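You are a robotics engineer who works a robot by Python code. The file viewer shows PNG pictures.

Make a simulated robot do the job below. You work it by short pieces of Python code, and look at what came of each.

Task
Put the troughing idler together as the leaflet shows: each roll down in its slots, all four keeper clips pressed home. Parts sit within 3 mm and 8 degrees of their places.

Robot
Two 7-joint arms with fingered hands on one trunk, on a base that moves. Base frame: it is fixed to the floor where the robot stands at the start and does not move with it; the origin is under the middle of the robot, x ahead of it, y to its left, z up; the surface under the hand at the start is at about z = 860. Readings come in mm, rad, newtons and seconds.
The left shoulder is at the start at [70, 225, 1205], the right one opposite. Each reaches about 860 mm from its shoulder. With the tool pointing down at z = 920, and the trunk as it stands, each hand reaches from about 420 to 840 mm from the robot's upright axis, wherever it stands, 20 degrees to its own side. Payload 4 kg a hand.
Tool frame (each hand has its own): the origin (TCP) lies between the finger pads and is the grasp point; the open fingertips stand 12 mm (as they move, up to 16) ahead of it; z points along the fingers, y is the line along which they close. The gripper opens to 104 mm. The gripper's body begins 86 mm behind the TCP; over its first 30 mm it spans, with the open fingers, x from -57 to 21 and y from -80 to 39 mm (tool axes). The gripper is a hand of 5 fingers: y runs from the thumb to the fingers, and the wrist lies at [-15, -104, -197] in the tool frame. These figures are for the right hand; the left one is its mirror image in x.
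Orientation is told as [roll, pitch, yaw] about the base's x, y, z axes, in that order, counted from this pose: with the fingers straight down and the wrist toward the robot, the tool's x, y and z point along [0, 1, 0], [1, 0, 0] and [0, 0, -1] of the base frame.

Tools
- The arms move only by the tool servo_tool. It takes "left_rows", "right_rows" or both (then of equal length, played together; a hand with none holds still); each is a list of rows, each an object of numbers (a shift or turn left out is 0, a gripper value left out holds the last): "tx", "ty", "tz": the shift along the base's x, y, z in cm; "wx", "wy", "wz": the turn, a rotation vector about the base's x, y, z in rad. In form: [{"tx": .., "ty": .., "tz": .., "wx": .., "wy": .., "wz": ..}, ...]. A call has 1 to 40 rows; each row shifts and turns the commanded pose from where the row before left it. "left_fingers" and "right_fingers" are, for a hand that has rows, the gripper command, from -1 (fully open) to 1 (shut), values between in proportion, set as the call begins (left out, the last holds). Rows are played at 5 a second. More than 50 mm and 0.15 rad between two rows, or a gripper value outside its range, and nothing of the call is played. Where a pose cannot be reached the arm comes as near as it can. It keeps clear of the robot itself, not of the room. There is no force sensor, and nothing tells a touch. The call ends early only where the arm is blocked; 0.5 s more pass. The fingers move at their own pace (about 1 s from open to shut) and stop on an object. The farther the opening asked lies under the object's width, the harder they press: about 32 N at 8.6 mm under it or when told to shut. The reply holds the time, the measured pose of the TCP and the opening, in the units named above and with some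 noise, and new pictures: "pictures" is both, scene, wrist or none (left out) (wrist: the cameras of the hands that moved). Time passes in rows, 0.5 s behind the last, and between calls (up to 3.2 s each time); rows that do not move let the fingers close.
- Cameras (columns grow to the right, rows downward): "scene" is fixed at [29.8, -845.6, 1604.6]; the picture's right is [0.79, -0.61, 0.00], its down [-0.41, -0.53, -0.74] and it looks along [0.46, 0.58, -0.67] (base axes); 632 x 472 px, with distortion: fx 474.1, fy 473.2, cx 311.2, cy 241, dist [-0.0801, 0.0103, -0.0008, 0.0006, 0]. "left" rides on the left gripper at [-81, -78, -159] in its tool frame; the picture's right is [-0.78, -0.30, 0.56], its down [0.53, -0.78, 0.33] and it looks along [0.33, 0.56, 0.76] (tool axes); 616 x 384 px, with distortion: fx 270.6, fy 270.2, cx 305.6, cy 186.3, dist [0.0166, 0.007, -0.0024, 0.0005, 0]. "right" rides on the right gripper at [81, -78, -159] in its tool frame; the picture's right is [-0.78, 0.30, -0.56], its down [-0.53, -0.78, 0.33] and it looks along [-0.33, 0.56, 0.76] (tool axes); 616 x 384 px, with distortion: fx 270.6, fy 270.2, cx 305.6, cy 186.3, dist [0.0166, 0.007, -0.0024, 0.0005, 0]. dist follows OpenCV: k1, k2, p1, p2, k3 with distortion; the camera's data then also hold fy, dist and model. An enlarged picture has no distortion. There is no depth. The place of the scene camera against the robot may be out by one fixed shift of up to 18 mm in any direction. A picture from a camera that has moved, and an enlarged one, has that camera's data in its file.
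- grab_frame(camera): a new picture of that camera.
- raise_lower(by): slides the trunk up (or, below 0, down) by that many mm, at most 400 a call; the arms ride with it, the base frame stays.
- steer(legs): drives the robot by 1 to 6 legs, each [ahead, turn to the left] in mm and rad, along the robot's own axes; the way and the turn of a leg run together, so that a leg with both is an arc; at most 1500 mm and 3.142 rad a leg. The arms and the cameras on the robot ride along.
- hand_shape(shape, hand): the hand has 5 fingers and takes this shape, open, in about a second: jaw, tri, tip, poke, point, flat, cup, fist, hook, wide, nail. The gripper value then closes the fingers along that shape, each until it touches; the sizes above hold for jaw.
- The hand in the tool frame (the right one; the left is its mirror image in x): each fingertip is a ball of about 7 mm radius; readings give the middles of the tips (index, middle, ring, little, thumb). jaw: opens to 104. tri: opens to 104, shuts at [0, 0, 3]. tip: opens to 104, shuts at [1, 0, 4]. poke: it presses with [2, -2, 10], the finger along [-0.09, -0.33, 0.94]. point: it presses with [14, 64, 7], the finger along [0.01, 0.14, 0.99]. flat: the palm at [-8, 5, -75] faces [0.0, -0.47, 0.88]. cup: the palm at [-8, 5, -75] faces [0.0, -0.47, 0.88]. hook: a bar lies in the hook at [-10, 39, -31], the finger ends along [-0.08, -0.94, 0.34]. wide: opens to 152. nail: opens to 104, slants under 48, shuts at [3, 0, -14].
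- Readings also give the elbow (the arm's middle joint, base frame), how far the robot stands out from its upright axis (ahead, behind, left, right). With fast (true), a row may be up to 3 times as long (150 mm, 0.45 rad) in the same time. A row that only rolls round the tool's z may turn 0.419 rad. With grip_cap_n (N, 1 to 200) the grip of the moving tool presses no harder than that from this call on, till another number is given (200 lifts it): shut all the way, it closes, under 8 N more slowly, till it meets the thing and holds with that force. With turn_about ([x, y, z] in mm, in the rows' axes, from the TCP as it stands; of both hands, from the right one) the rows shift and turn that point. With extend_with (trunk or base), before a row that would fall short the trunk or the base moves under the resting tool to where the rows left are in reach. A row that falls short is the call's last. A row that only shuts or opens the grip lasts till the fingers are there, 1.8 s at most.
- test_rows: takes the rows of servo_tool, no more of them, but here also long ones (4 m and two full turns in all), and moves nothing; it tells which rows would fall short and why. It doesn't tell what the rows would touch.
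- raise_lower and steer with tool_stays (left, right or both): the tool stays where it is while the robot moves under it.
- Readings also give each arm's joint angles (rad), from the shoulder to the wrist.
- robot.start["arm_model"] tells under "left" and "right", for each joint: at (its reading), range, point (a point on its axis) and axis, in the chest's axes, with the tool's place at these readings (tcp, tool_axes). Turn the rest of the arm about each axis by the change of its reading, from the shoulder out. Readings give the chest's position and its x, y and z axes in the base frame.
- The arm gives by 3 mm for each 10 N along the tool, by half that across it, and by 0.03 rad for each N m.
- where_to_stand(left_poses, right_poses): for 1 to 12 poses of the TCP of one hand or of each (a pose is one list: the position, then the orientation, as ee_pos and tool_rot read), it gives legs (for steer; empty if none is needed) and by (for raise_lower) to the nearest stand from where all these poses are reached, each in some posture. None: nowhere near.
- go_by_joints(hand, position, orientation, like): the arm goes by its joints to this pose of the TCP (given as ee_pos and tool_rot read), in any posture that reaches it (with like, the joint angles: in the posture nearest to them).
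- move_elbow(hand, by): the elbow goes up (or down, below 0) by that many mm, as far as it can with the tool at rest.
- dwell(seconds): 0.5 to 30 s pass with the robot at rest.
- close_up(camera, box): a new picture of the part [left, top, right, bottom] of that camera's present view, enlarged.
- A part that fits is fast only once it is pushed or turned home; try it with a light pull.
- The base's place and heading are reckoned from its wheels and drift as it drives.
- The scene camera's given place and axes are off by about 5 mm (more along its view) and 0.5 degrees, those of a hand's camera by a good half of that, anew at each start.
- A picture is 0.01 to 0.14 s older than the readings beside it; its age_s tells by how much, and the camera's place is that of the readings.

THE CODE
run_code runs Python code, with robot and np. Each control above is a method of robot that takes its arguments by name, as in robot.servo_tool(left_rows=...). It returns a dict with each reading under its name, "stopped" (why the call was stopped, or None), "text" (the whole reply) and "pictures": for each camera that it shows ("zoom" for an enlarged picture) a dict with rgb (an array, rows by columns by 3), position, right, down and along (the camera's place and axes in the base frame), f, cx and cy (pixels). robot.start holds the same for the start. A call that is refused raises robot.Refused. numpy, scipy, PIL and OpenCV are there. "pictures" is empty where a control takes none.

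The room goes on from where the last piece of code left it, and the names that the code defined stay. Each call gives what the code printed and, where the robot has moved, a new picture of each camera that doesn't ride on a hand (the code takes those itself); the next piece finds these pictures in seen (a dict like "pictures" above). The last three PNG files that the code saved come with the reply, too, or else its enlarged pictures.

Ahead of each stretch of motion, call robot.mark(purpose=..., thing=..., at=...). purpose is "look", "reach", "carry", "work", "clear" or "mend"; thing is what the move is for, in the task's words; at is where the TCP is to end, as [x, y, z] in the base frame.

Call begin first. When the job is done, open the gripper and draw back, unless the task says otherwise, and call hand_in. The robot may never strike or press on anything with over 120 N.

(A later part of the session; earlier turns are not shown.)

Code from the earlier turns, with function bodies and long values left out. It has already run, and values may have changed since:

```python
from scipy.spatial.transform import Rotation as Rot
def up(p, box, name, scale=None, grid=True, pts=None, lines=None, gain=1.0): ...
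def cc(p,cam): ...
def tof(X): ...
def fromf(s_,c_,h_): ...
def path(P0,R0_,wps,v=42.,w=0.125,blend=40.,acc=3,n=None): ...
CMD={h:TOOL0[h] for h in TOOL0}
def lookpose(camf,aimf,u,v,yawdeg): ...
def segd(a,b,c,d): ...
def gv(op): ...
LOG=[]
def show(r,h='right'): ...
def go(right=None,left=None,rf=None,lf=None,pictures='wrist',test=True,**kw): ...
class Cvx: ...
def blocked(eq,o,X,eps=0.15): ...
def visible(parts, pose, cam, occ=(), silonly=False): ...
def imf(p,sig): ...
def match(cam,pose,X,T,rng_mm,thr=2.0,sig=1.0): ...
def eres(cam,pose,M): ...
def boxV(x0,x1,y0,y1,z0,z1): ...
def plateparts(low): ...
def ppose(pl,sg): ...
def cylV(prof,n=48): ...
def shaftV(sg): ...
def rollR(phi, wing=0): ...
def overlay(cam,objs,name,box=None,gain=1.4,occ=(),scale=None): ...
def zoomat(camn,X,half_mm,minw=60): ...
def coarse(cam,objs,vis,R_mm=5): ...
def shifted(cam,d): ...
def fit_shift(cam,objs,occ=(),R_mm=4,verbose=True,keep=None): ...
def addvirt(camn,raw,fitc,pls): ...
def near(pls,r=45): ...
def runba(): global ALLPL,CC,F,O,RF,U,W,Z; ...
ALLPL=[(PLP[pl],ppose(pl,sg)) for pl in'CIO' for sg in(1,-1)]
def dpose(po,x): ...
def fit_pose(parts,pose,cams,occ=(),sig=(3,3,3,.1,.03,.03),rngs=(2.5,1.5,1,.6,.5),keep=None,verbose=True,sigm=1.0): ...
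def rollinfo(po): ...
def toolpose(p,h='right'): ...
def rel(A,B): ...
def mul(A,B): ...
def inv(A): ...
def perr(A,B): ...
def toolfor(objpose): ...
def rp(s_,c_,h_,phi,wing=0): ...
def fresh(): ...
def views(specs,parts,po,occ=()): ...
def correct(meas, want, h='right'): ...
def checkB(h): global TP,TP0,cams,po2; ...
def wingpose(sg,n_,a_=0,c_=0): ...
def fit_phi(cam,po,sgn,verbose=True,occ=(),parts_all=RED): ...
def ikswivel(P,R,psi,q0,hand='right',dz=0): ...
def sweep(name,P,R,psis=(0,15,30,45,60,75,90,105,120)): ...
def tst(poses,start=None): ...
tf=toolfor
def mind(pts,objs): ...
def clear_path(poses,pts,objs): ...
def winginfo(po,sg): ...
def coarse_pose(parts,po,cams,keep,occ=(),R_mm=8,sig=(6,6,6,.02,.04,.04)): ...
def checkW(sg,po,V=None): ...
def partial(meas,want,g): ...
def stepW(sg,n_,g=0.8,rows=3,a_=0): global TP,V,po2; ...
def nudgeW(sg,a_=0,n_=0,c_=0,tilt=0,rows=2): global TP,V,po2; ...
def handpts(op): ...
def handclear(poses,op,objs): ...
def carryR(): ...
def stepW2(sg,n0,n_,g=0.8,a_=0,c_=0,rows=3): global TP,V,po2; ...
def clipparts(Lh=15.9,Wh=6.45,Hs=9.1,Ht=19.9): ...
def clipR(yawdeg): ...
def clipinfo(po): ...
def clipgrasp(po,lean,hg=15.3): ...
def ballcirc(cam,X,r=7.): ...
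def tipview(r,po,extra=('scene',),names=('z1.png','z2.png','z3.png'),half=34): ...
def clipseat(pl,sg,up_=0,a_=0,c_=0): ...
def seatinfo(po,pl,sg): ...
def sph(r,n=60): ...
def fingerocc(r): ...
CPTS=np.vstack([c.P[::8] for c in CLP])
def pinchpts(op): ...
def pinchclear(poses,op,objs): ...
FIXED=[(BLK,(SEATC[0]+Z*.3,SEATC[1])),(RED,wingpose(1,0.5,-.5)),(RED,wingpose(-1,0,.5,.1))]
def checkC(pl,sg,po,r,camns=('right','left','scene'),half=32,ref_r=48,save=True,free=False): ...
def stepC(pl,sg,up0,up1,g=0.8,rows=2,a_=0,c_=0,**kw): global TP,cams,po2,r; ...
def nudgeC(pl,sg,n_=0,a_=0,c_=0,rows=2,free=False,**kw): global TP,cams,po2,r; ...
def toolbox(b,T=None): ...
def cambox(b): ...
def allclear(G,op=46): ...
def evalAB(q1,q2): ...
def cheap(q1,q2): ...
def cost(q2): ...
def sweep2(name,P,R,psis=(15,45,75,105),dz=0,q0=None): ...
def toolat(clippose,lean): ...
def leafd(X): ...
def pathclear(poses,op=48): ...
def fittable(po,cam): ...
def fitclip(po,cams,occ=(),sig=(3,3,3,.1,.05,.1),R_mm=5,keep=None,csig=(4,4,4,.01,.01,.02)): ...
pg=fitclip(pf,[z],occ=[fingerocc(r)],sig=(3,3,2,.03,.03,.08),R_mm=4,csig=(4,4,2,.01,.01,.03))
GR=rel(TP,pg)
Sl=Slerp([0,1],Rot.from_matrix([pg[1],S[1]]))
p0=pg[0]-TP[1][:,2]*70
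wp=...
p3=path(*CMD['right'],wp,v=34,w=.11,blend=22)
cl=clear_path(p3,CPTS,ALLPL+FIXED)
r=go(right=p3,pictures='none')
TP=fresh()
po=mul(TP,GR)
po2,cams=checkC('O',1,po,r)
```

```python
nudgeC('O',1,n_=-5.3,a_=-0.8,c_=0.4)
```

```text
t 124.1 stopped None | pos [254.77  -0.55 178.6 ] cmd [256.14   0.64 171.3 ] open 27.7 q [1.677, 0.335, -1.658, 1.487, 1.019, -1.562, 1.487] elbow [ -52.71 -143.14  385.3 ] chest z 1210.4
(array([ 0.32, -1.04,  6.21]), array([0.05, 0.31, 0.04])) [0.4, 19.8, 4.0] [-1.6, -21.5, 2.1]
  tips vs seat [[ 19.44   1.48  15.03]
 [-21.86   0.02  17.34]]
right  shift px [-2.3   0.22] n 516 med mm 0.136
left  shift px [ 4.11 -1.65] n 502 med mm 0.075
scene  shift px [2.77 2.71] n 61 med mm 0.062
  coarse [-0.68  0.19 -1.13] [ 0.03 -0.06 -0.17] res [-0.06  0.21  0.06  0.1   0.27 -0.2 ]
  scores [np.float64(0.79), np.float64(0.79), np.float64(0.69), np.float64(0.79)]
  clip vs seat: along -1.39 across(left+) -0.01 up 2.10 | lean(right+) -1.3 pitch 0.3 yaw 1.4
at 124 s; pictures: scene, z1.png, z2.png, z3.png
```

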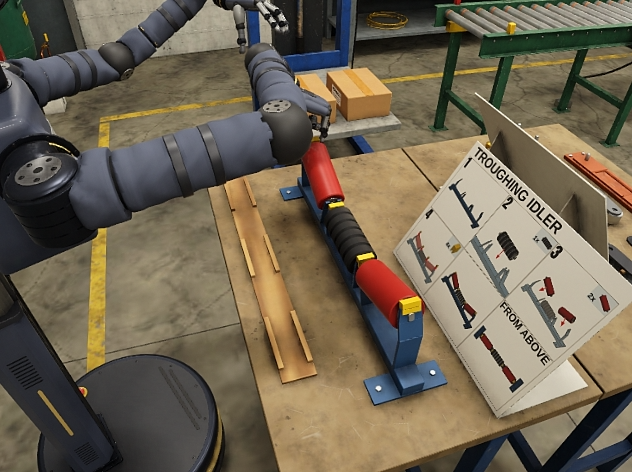

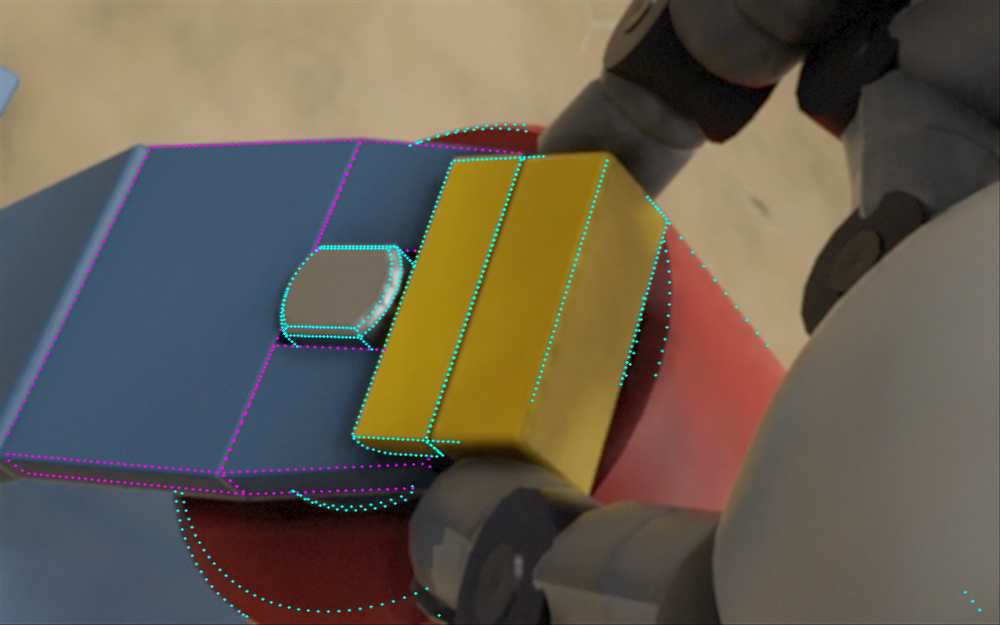

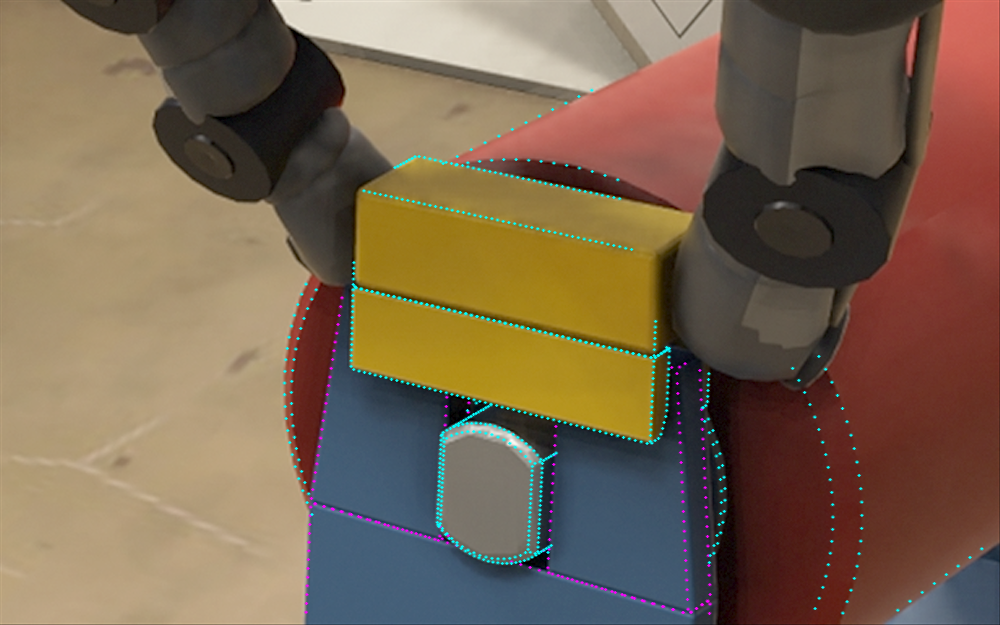

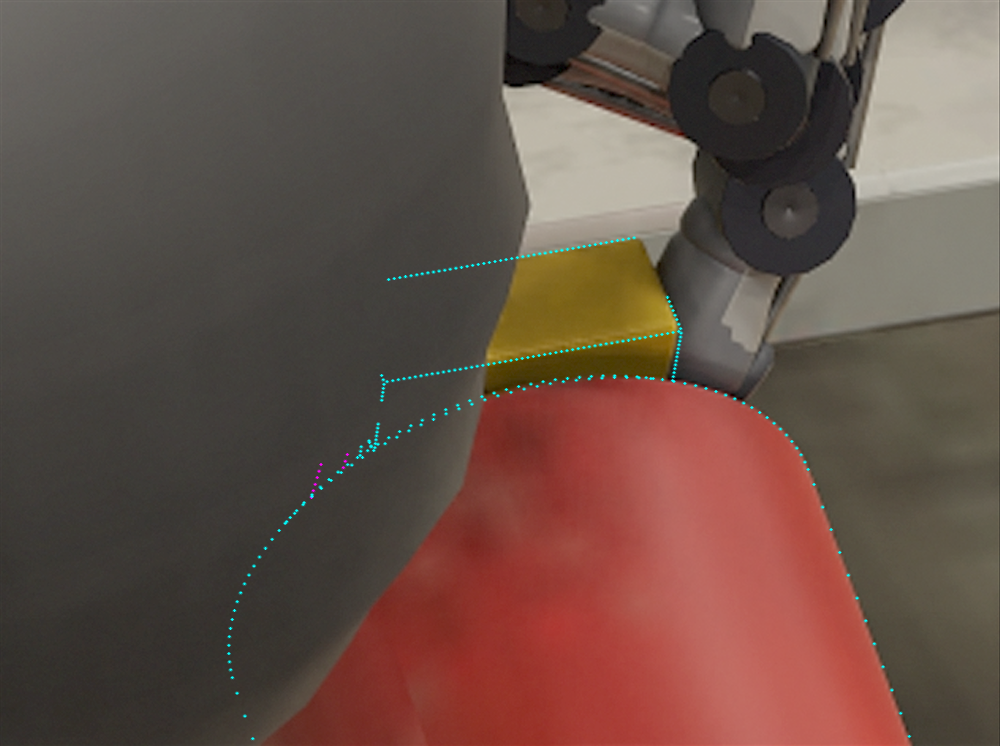

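```python
S=clipseat('O',1)
for camn,X,nm in(('left',S[0]+S[1]@[18,0,11],'z1.png'),('left',S[0]+S[1]@[-18,0,11],'z2.png'),('right',S[0]+S[1]@[0,0,11],'z3.png')):
    z=cc(zoomat(camn,X,14 if camn=='left' else 24,minw=30),camn);h,w=z['rgb'].shape[:2];up(z,[0,0,w,h],nm,gain=2.0,grid=False)
print(LOG[-1].keys())
for q in LOG[-34:]:
    if 'right_fingertips' in q:
        print(round(q['time'],1) if 'time' in q else '',np.round(tof(q['right_ee_pos']),1) if 'right_ee_pos' in q else '',q['right_fingertips'][0],q['right_fingertips'][4])
```

```text
dict_keys(['stopped', 'text', 'time', 'left_ee_pos', 'left_tool_rot', 'left_opening', 'left_shape', 'left_fingertips', 'left_joint angles', 'left_elbow', 'right_ee_pos', 'right_tool_rot', 'right_opening', 'right_shape', 'right_fingertips', 'right_joint angles', 'right_elbow', "right joints allow a turn about the tool's z of", 'trunk travel left (down, up)', 'robot x, y, heading', 'stands out', 'chest position', 'chest axes', 'pictures'])
68.4 [-247.     1.5  193.7] [-0.1, 18.9, 3.8] [0.9, -23.0, 2.3]
69.4 [-251.5    3.6  186.7] [-0.1, 18.9, 3.8] [0.9, -23.0, 2.3]
70.9 [-255.4    3.   179. ] [0.7, 18.2, 4.0] [0.9, -23.0, 2.3]
71.6 [-254.7    2.3  176.5] [0.7, 18.2, 4.0] [0.9, -23.0, 2.3]
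72.3 [-255.4    2.5  177.3] [0.9, 17.4, 4.8] [0.9, -23.0, 2.3]
73.8 [-255.6    2.9  178.6] [-0.2, 31.7, 5.0] [-0.2, -31.8, 3.2]
75.3 [-237.7    3.5  245.6] [-0.2, 31.7, 5.0] [-0.2, -31.8, 3.2]
79.1 [178.9 249.5 253.3] [-0.2, 31.7, 5.0] [-0.2, -31.8, 3.2]
82.3 [ 71.9 140.1  67.4] [-0.2, 31.7, 5.0] [-0.2, -31.8, 3.2]
84.0 [ 59.7 143.1  17.8] [-0.2, 31.7, 5.0] [-0.2, -31.8, 3.2]
84.6 [ 59.5 140.5  21.3] [-0.2, 31.7, 5.0] [-0.2, -31.8, 3.2]
85.9 [ 60.  140.5  21.2] [0.3, 21.2, 2.9] [0.1, -20.9, 3.9]
89.1 [-83.8   1.3 138.7] [-0.2, 19.3, 3.5] [0.1, -20.9, 3.9]
90.4 [-81.8   1.1 127.6] [-0.2, 19.3, 3.5] [0.1, -20.9, 3.9]
91.8 [-83.1   1.4 117.7] [-0.2, 19.3, 3.5] [0.1, -20.9, 3.9]
92.5 [-81.4   1.1 113.8] [-0.2, 19.3, 3.5] [-1.2, -21.0, 3.6]
93.3 [-82.8   1.3 115.9] [-0.2, 19.3, 3.5] [0.1, -20.9, 3.3]
94.8 [-82.2   0.6 117.2] [0.1, 31.2, 4.2] [0.1, -32.6, 2.6]
97.9 [107.1 181.2  70.4] [0.1, 31.2, 4.2] [0.1, -32.6, 2.6]
99.1 [106.4 179.1  20.1] [0.1, 31.2, 4.2] [0.1, -32.6, 2.6]
100.8 [106.4 179.1  20.2] [0.7, 18.6, 3.7] [0.8, -22.2, 2.3]
103.6 [ 83.4  -0.5 139. ] [0.7, 18.6, 3.7] [0.8, -22.2, 2.3]
104.7 [ 81.7   2.3 124.2] [0.7, 18.6, 3.7] [0.8, -22.2, 2.3]
106.0 [ 82.6   2.7 114.9] [0.7, 18.6, 3.7] [0.8, -22.2, 2.3]
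106.7 [ 82.9   2.2 113.3] [0.7, 18.6, 3.7] [0.8, -22.2, 2.3]
107.3 [ 82.9   1.2 114.5] [0.7, 18.6, 3.7] [0.8, -22.2, 2.3]
108.8 [ 82.    1.3 118.4] [-1.0, 31.6, 3.9] [0.1, -32.0, 2.6]
113.0 [178.5 154.3  59.3] [-1.0, 31.6, 3.9] [0.1, -32.0, 2.6]
114.5 [183.2 173.4  20.5] [-1.0, 31.6, 3.9] [0.1, -32.0, 2.6]
116.2 [182.7 173.5  20.4] [0.4, 19.8, 4.0] [-0.1, -21.2, 2.4]
121.0 [247.9  -0.5 196.8] [0.4, 19.8, 4.0] [0.1, -22.2, 3.1]
122.0 [251.4   0.4 186.5] [0.4, 19.8, 4.0] [0.1, -22.2, 3.1]
123.3 [254.9   0.7 178. ] [0.4, 19.8, 4.0] [-1.6, -22.2, 3.5]
124.1 [254.8  -0.6 178.6] [0.4, 19.8, 4.0] [-1.6, -21.5, 2.1]
at 124 s; pictures: z1.png, z2.png, z3.png
```

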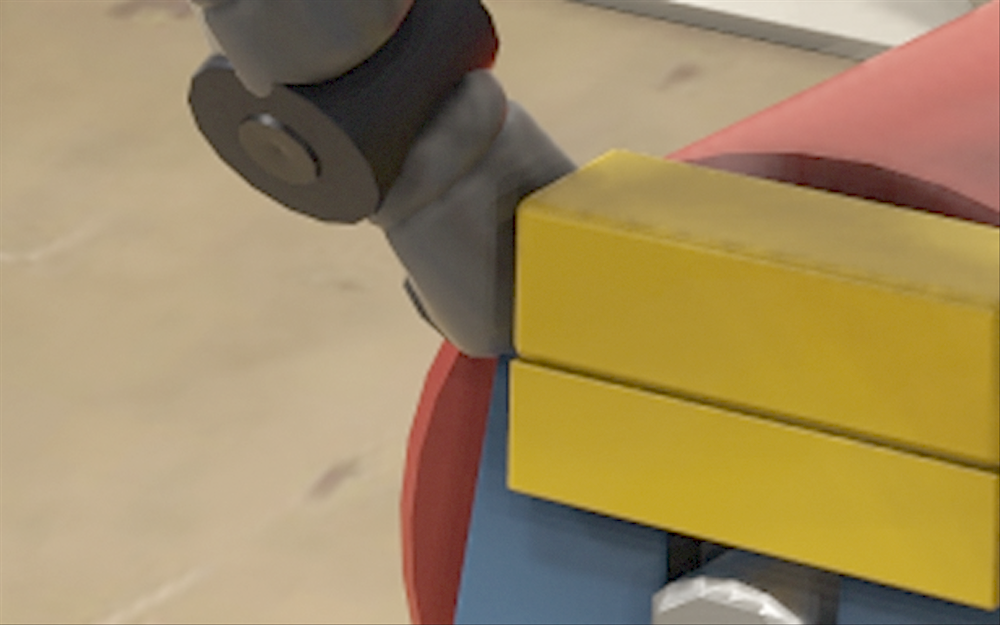

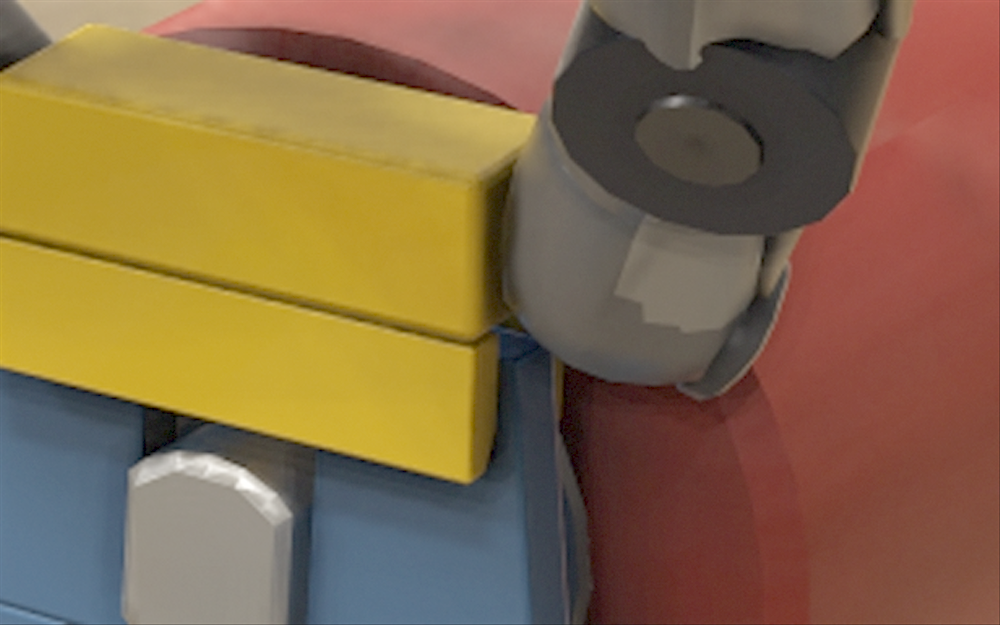

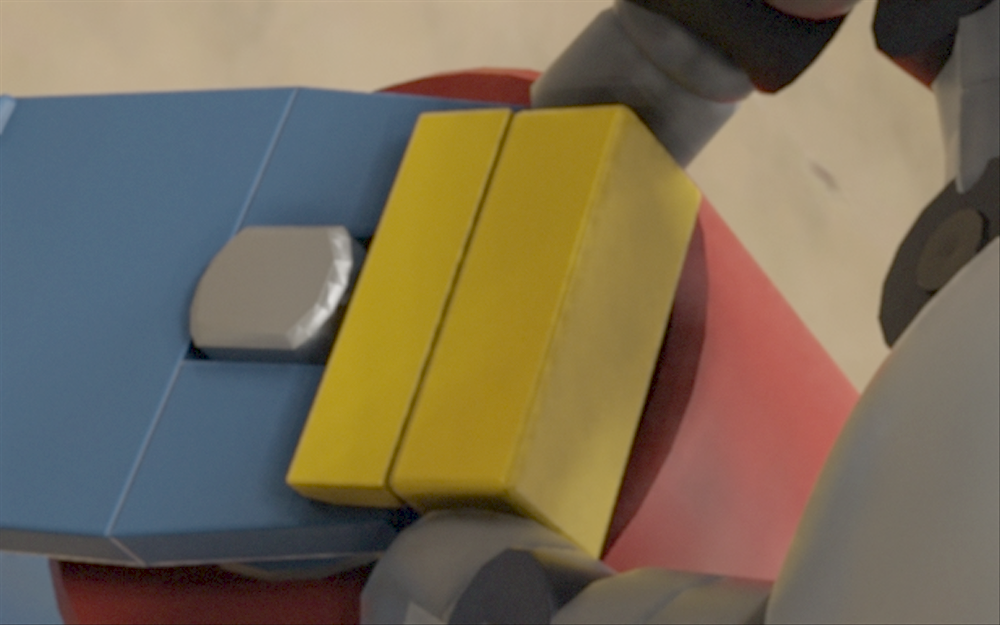

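```python
S=clipseat('O',1)
tips=np.array(r['right_fingertips'])[[0,4]]@TP[1].T+TP[0];mid=tips.mean(0)
Rr=Rot.from_rotvec(S[1][:,1]*np.radians(-3.0)).as_matrix()
want=S[0]+S[1]@[0,0.4,po2_up:=float((po2[0]-S[0])@S[1][:,2])]+S[1][:,2]*16.6
NT=(want+Rr@(TP[0]-mid),Rr@TP[1])
print('tips then',((np.array(r['right_fingertips'])[[0,4]]@NT[1].T+NT[0])-S[0])@S[1])
# free-air tracking error at this posture was small (<0.7 mm), so command the pose directly
print('move vs CMD',(NT[0]-CMD['right'][0])@S[1],perr(NT,CMD['right']))
robot.mark(purpose='mend',thing='grip the keeper clip higher, clear of the plate top',at=list(map(float,NT[0])))
r=go(right=path(*CMD['right'],[(CMD['right'][0]+S[1][:,2]*5.5,CMD['right'][1])],n=1),pictures='none')
r=go(right=path(*CMD['right'],[NT],n=2),rf=gv(38),pictures='none')
TP=fresh();print(perr(TP,CMD['right']))
po2,cams=checkC('O',1,po2,r)
print('  tips vs clip',(np.array(r['right_fingertips'])[[0,4]]@TP[1].T+TP[0]-po2[0])@po2[1])
```

```text
tips then [[ 20.68   1.13  18.63]
 [-20.68  -0.33  18.77]]
move vs CMD [0.04 2.07 8.28] (array([-0.88,  0.04,  8.49]), array([-2.77,  0.31, -0.98]))
t 124.6 stopped None | pos [254.26   0.92 177.7 ] cmd [254.26   0.64 176.46] open 27.6 q [1.681, 0.34, -1.656, 1.492, 1.023, -1.564, 1.484] elbow [ -51.62 -144.52  386.1 ] chest z 1209.9
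t 125.5 stopped None | pos [255.26   1.3  179.6 ] cmd [255.26   0.68 179.79] open 34.9 q [1.684, 0.335, -1.67, 1.52, 0.979, -1.581, 1.532] elbow [ -49.49 -145.11  384.1 ] chest z 1210.1
(array([ 1.48, -0.06, -0.85]), array([ 0.16, -0.12,  0.18]))
right  shift px [-8.41  0.32] n 520 med mm 0.128
left  shift px [  2.87 -10.54] n 513 med mm 0.079
scene  shift px [1.78 1.76] n 61 med mm 0.058
  coarse [ 1.19 -0.77 -0.65] [ 0.03 -0.03 -0.07] res [ 0.01  0.16  0.02  0.12  0.14 -0.15]
  scores [np.float64(0.72), np.float64(0.72), np.float64(0.72), np.float64(0.63)]
  clip vs seat: along -0.26 across(left+) -0.29 up 1.52 | lean(right+) 0.6 pitch 0.1 yaw -0.0
  tips vs clip [[ 24.85   2.3   15.86]
 [-25.35   0.96  14.68]]
at 125 s; pictures: scene, z1.png, z2.png, z3.png
```

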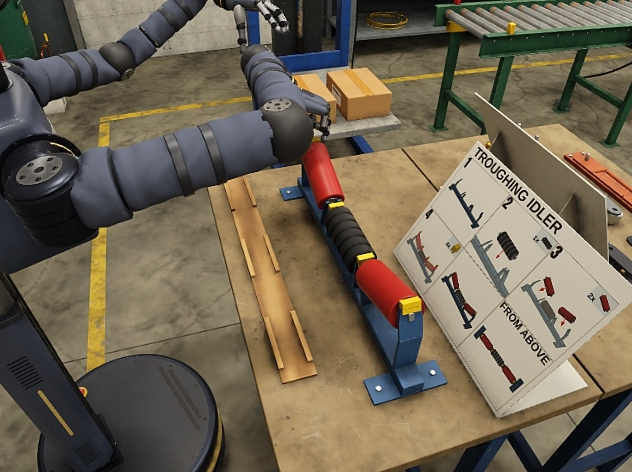

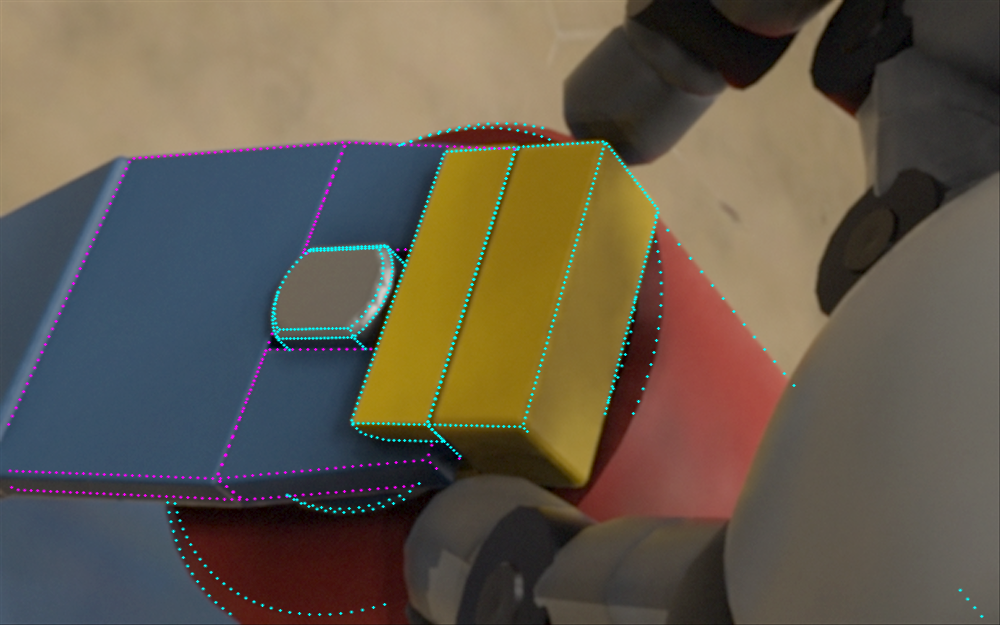

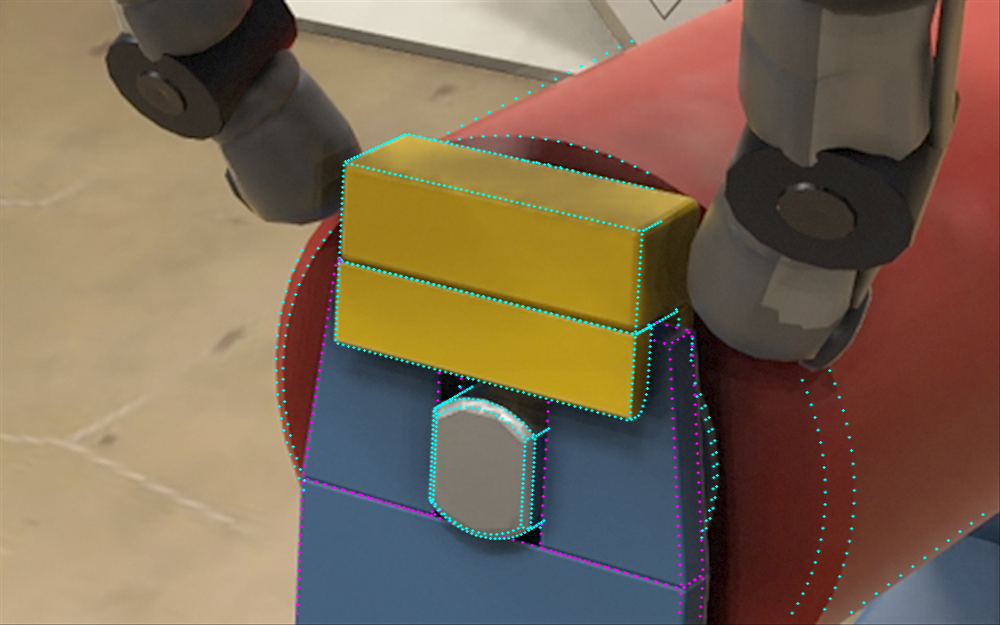

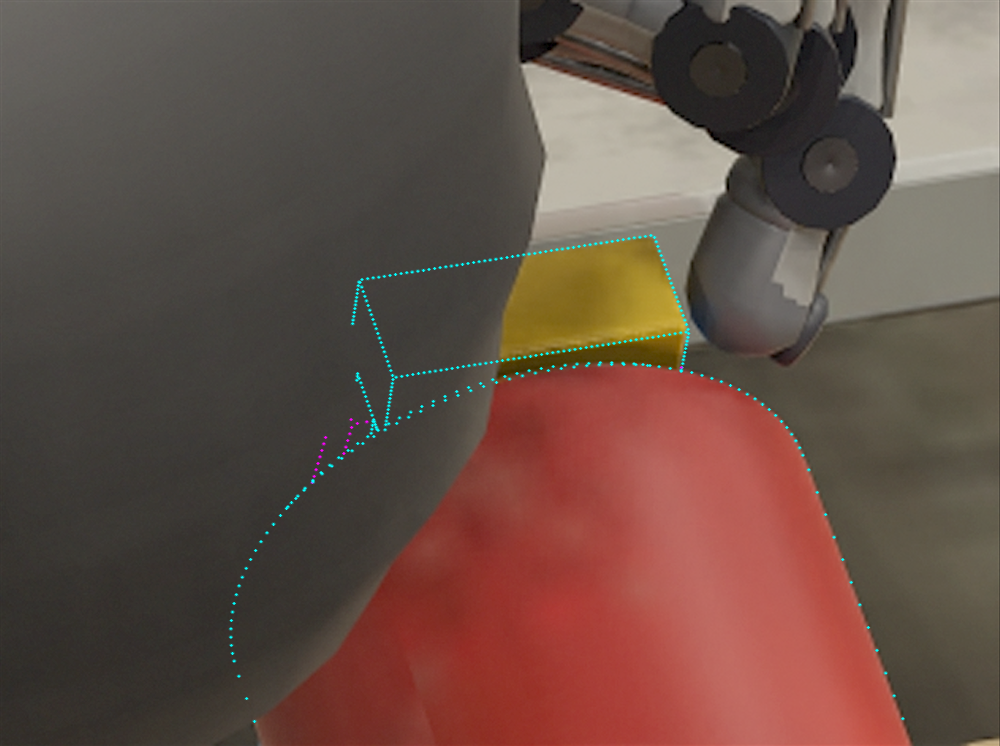

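```python
tl=np.array([[0.2,25.0,4.0],[0.1,-25.3,2.8]]);print(r['right_fingertips'])
TPs=[fresh() for _ in range(4)];Pm=np.mean([t[0] for t in TPs],0);print([np.round((t[0]-Pm)@S[1],2) for t in TPs])
tips=tl@TP[1].T+Pm;print((tips-S[0])@S[1])
for c,nm in zip(cams,('z1.png','z2.png','z3.png')):
    h,w=c['rgb'].shape[:2]
    up(c,[0,0,w,h],nm,gain=1.8,grid=False,lines=[ballcirc(c,X) for X in tips],pts=tips)
```

```text
[[0.0, 23.8, 4.3], [-9.2, -2.6, -59.7], [-24.4, -4.0, -64.8], [-37.0, -6.0, -69.8], [-1.3, -26.4, 3.1]]
[array([0., 0., 0.]), array([0., 0., 0.]), array([0., 0., 0.]), array([0., 0., 0.])]
[[ 25.8    2.15  17.62]
 [-24.48   1.92  15.99]]
at 125 s; pictures: z1.png, z2.png, z3.png
```

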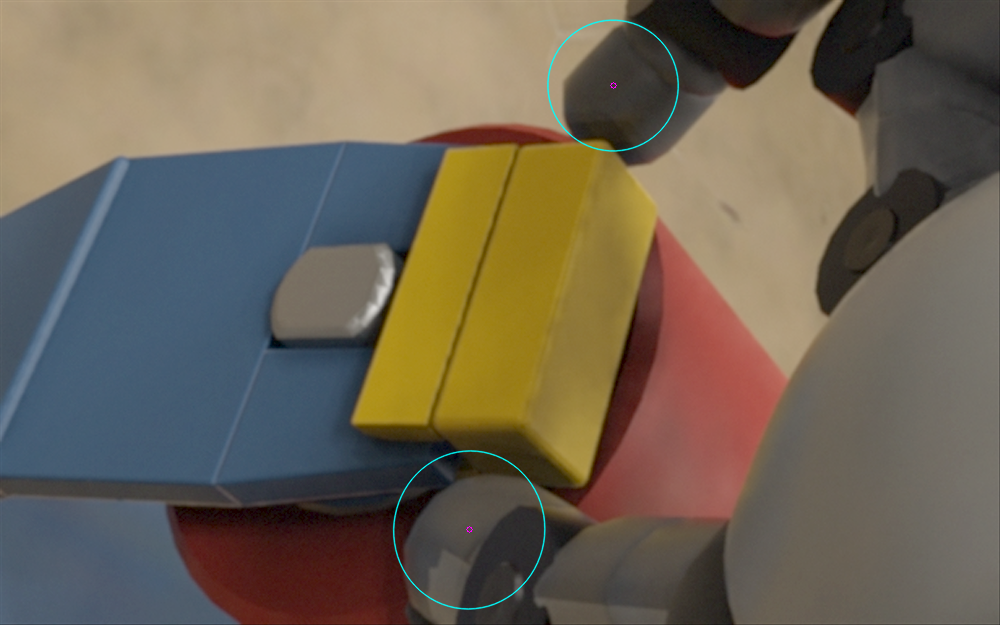

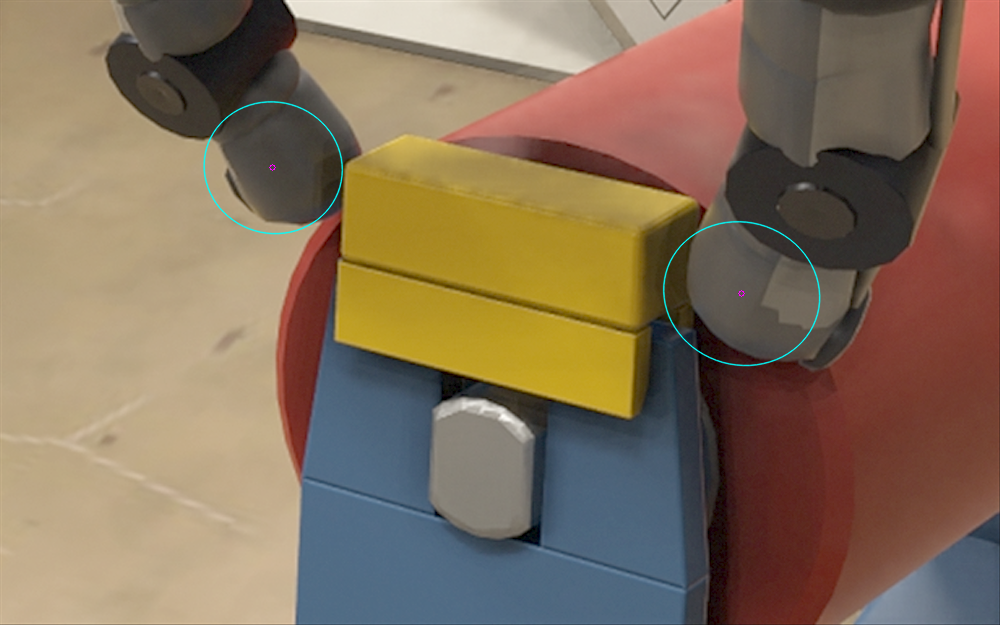

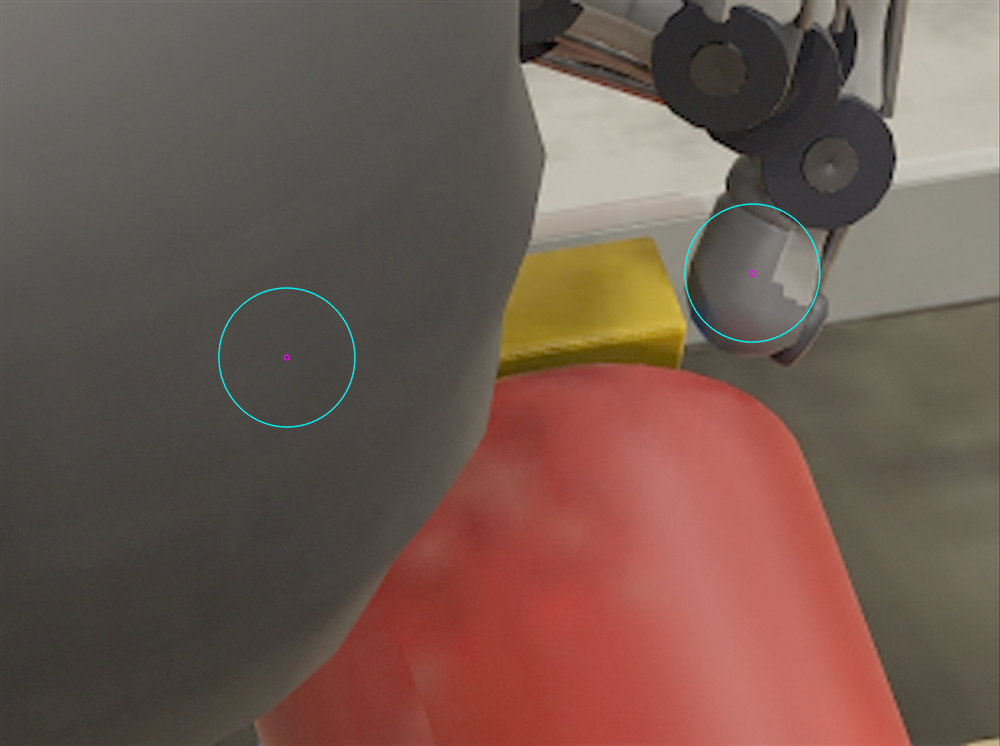

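```python
r=go(right=[(CMD['right'][0]+S[1]@[0,0,1.4],CMD['right'][1])],pictures='none')
r=go(right=[CMD['right']],rf=1.0,test=False,pictures='none')
TP=fresh();print(perr(TP,CMD['right']))
po2,cams=checkC('O',1,po2,r)
print('  tips vs clip',(np.array(r['right_fingertips'])[[0,4]]@TP[1].T+TP[0]-po2[0])@po2[1])
```

```text
t 126.2 stopped None | pos [254.88   1.44 180.3 ] cmd [254.78   0.68 181.1 ] open 38.4 q [1.686, 0.335, -1.669, 1.518, 0.979, -1.581, 1.531] elbow [ -49.63 -144.63  387.3 ] chest z 1210.1
t 127.5 stopped None | pos [254.88   0.58 181.3 ] cmd [254.78   0.68 181.1 ] open 27.4 q [1.686, 0.335, -1.669, 1.518, 0.981, -1.585, 1.529] elbow [ -49.63 -144.63  387.3 ] chest z 1210.1
(array([ 0.4 , -0.4 ,  0.37]), array([ 0.25, -0.16,  0.27]))
right  shift px [0.31 4.98] n 459 med mm 0.126
left  shift px [  3.51 -10.08] n 522 med mm 0.078
scene  shift px [1.94 1.96] n 60 med mm 0.06
  coarse [-0.3   1.03  1.33] [-0.   -0.01 -0.04] res [-0.13  0.2  -0.14 -0.1   0.06  0.01]
  scores [np.float64(0.78), np.float64(0.78), np.float64(0.78), np.float64(0.67)]
  clip vs seat: along -0.18 across(left+) -0.14 up 2.80 | lean(right+) -1.6 pitch -0.5 yaw 1.7
  tips vs clip [[ 20.22   1.17  17.43]
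 [-20.9    0.59  16.67]]
at 127 s; pictures: scene, z1.png, z2.png, z3.png
```

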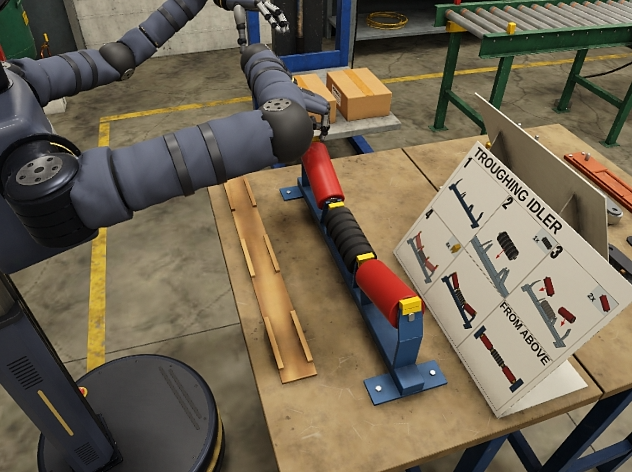

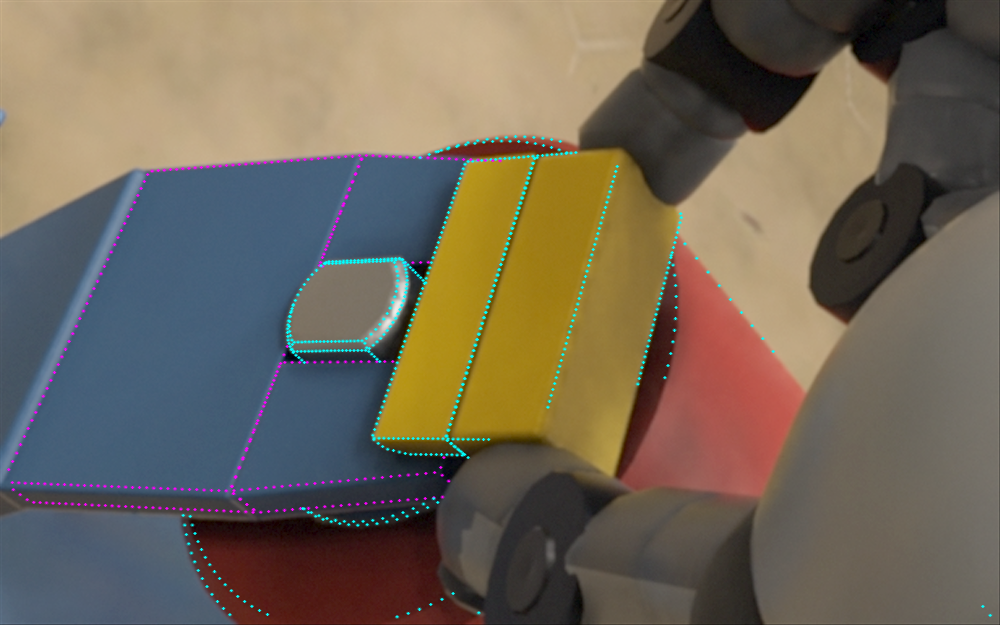

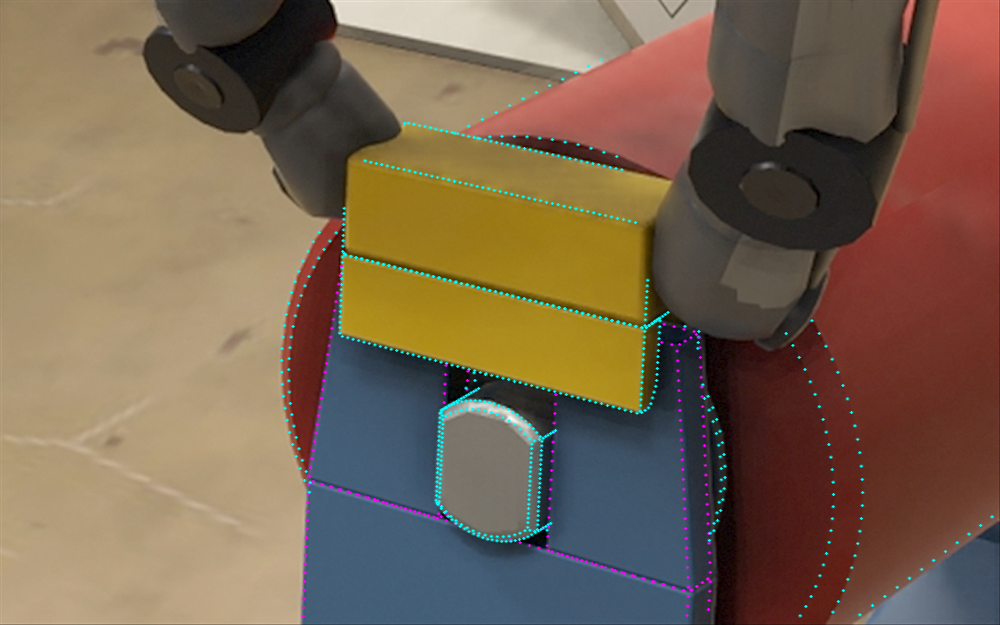

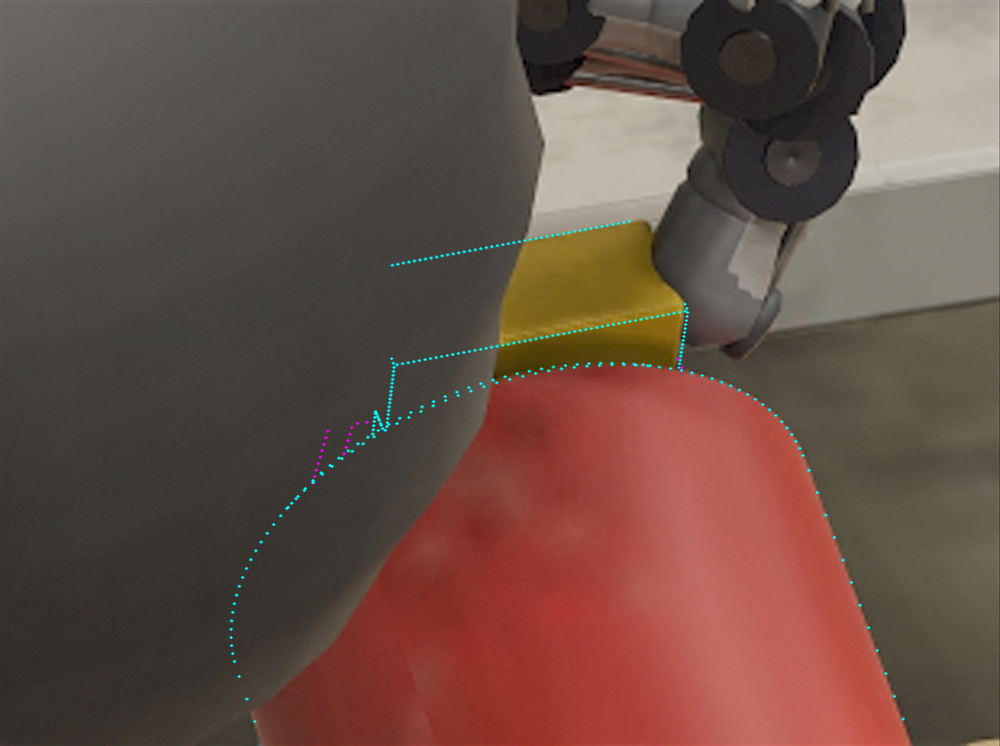

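```python
robot.mark(purpose='work',thing='press the keeper clip home on the left outer plate',at=list(map(float,CMD['right'][0]-S[1][:,2]*2.8)))
nudgeC('O',1,n_=-8.0,a_=-0.4,rows=3)
```

```text
t 128.2 stopped None | pos [255.82   0.23 180.3 ] cmd [257.14   0.68 173.45] open 27.3 q [1.681, 0.328, -1.669, 1.51, 0.976, -1.583, 1.532] elbow [ -46.47 -147.    387.7 ] chest z 1209.1
(array([-0.3 , -1.32,  4.7 ]), array([ 0.13, -0.16, -0.  ])) [0.7, 19.4, 3.6] [-0.2, -22.5, 2.2]
  tips vs seat [[ 18.94   2.46  16.72]
 [-22.98   1.82  16.  ]]
right  shift px [-6.16  6.83] n 487 med mm 0.116
left  shift px [11.85 -5.22] n 474 med mm 0.102
scene  shift px [2.44 2.47] n 64 med mm 0.057
  coarse [-0.79  0.36 -1.43] [ 0.02 -0.03 -0.07] res [ 0.07  0.08  0.04  0.14  0.12 -0.12]
  scores [np.float64(0.73), np.float64(0.73), np.float64(0.63), np.float64(0.73)]
  clip vs seat: along -0.98 across(left+) 0.08 up 1.45 | lean(right+) -1.7 pitch -1.0 yaw 1.2
at 128 s; pictures: scene, z1.png, z2.png, z3.png
```

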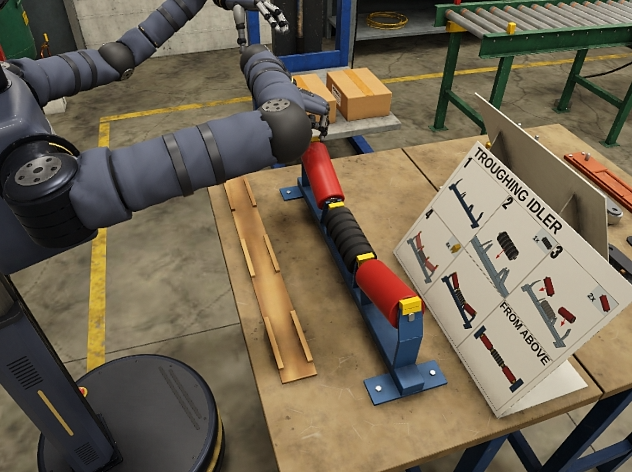

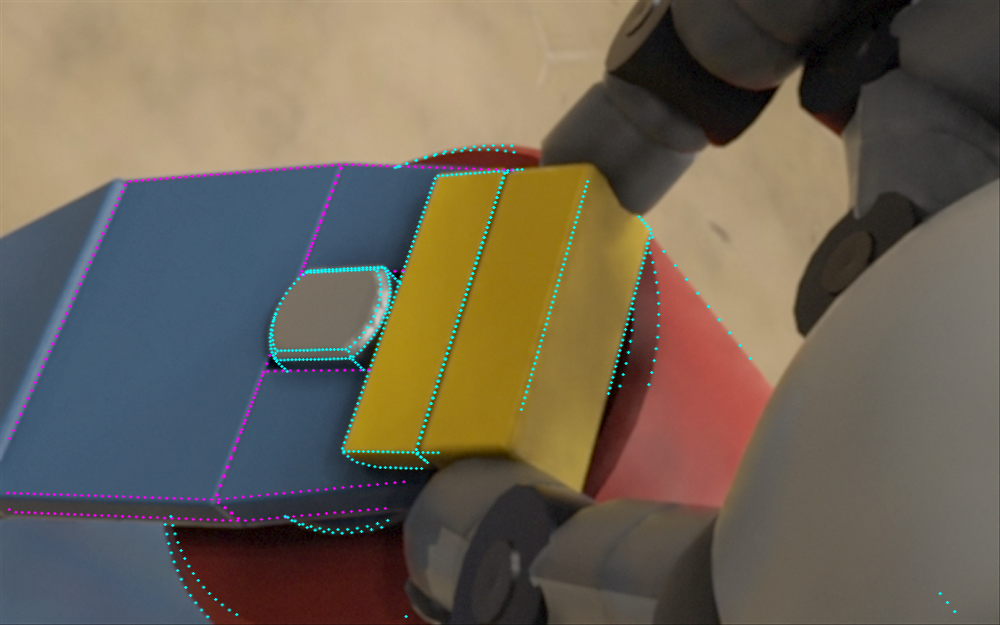

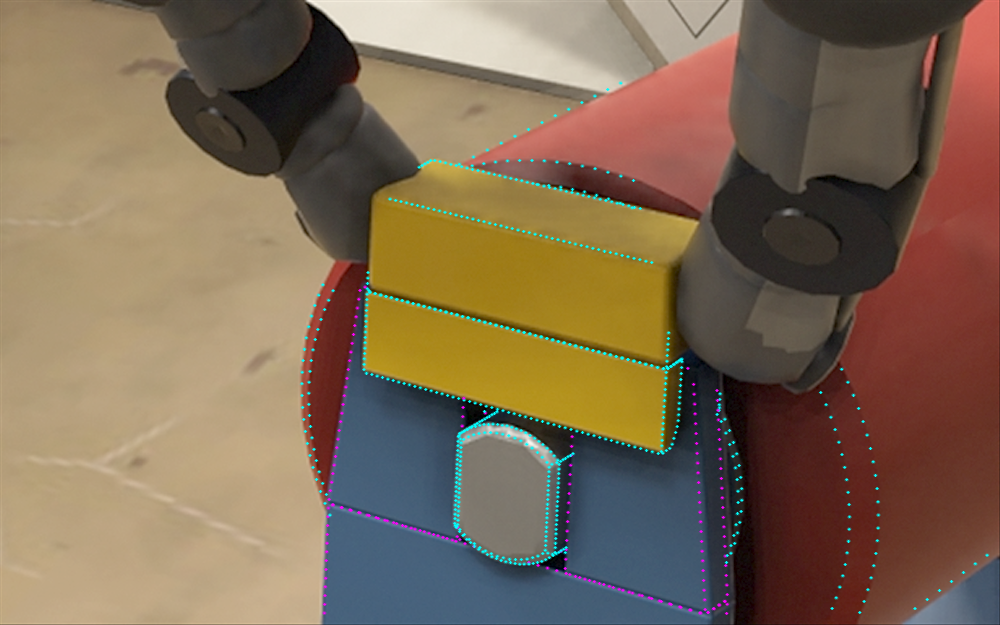

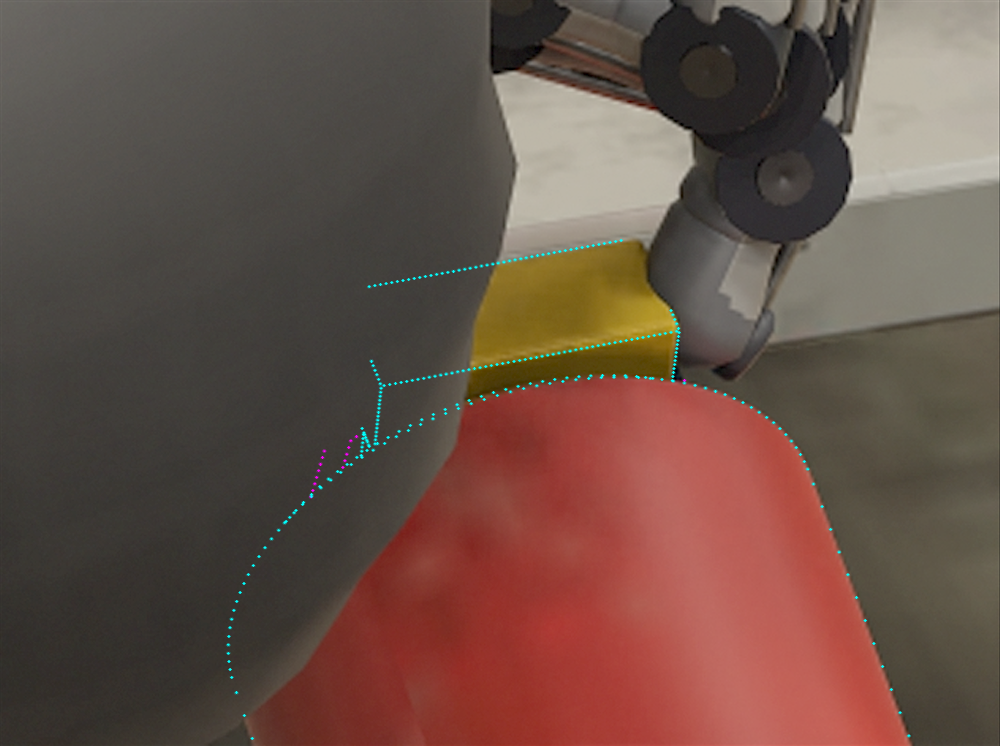

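```python
def ray(c,px):
    h,w=c['rgb'].shape[:2];u=np.array(px)*w/1000
    d=np.array(c['along'])+np.array(c['right'])*(u[0]-c['cx'])/c['f']+np.array(c['down'])*(u[1]-c['cy'])/c['f'];return np.array(c['position']),d/np.linalg.norm(d)
def tri2(rs):
    A=sum(np.eye(3)-np.outer(d,d) for _,d in rs);b=sum((np.eye(3)-np.outer(d,d))@p for p,d in rs);X=np.linalg.solve(A,b)
    return X,[round(float(np.linalg.norm(np.cross(X-p,d))),2) for p,d in rs]
X,e=tri2([ray(cams[0],(480,536)),ray(cams[1],(752,310))]);print('thumb',(X-S[0])@S[1],e)
X2,e=tri2([ray(cams[0],(605,150)),ray(cams[1],(360,198)),ray(cams[2],(715,303))]);print('index',(X2-S[0])@S[1],e)
for camn,Y,nm in(('left',S[0]+S[1]@[18,0,11],'z1.png'),('left',S[0]+S[1]@[-18,0,11],'z2.png'),('right',S[0]+S[1]@[-18,0,11],'z3.png')):
    z=cc(zoomat(camn,Y,14,minw=30),camn);h,w=z['rgb'].shape[:2];up(z,[0,0,w,h],nm,gain=2.2,grid=False)
```

```text
thumb [-22.8    0.83  16.08] [0.02, 0.02]
index [20.51  0.37 17.79] [0.65, 0.9, 0.32]
at 128 s; pictures: z1.png, z2.png, z3.png
```

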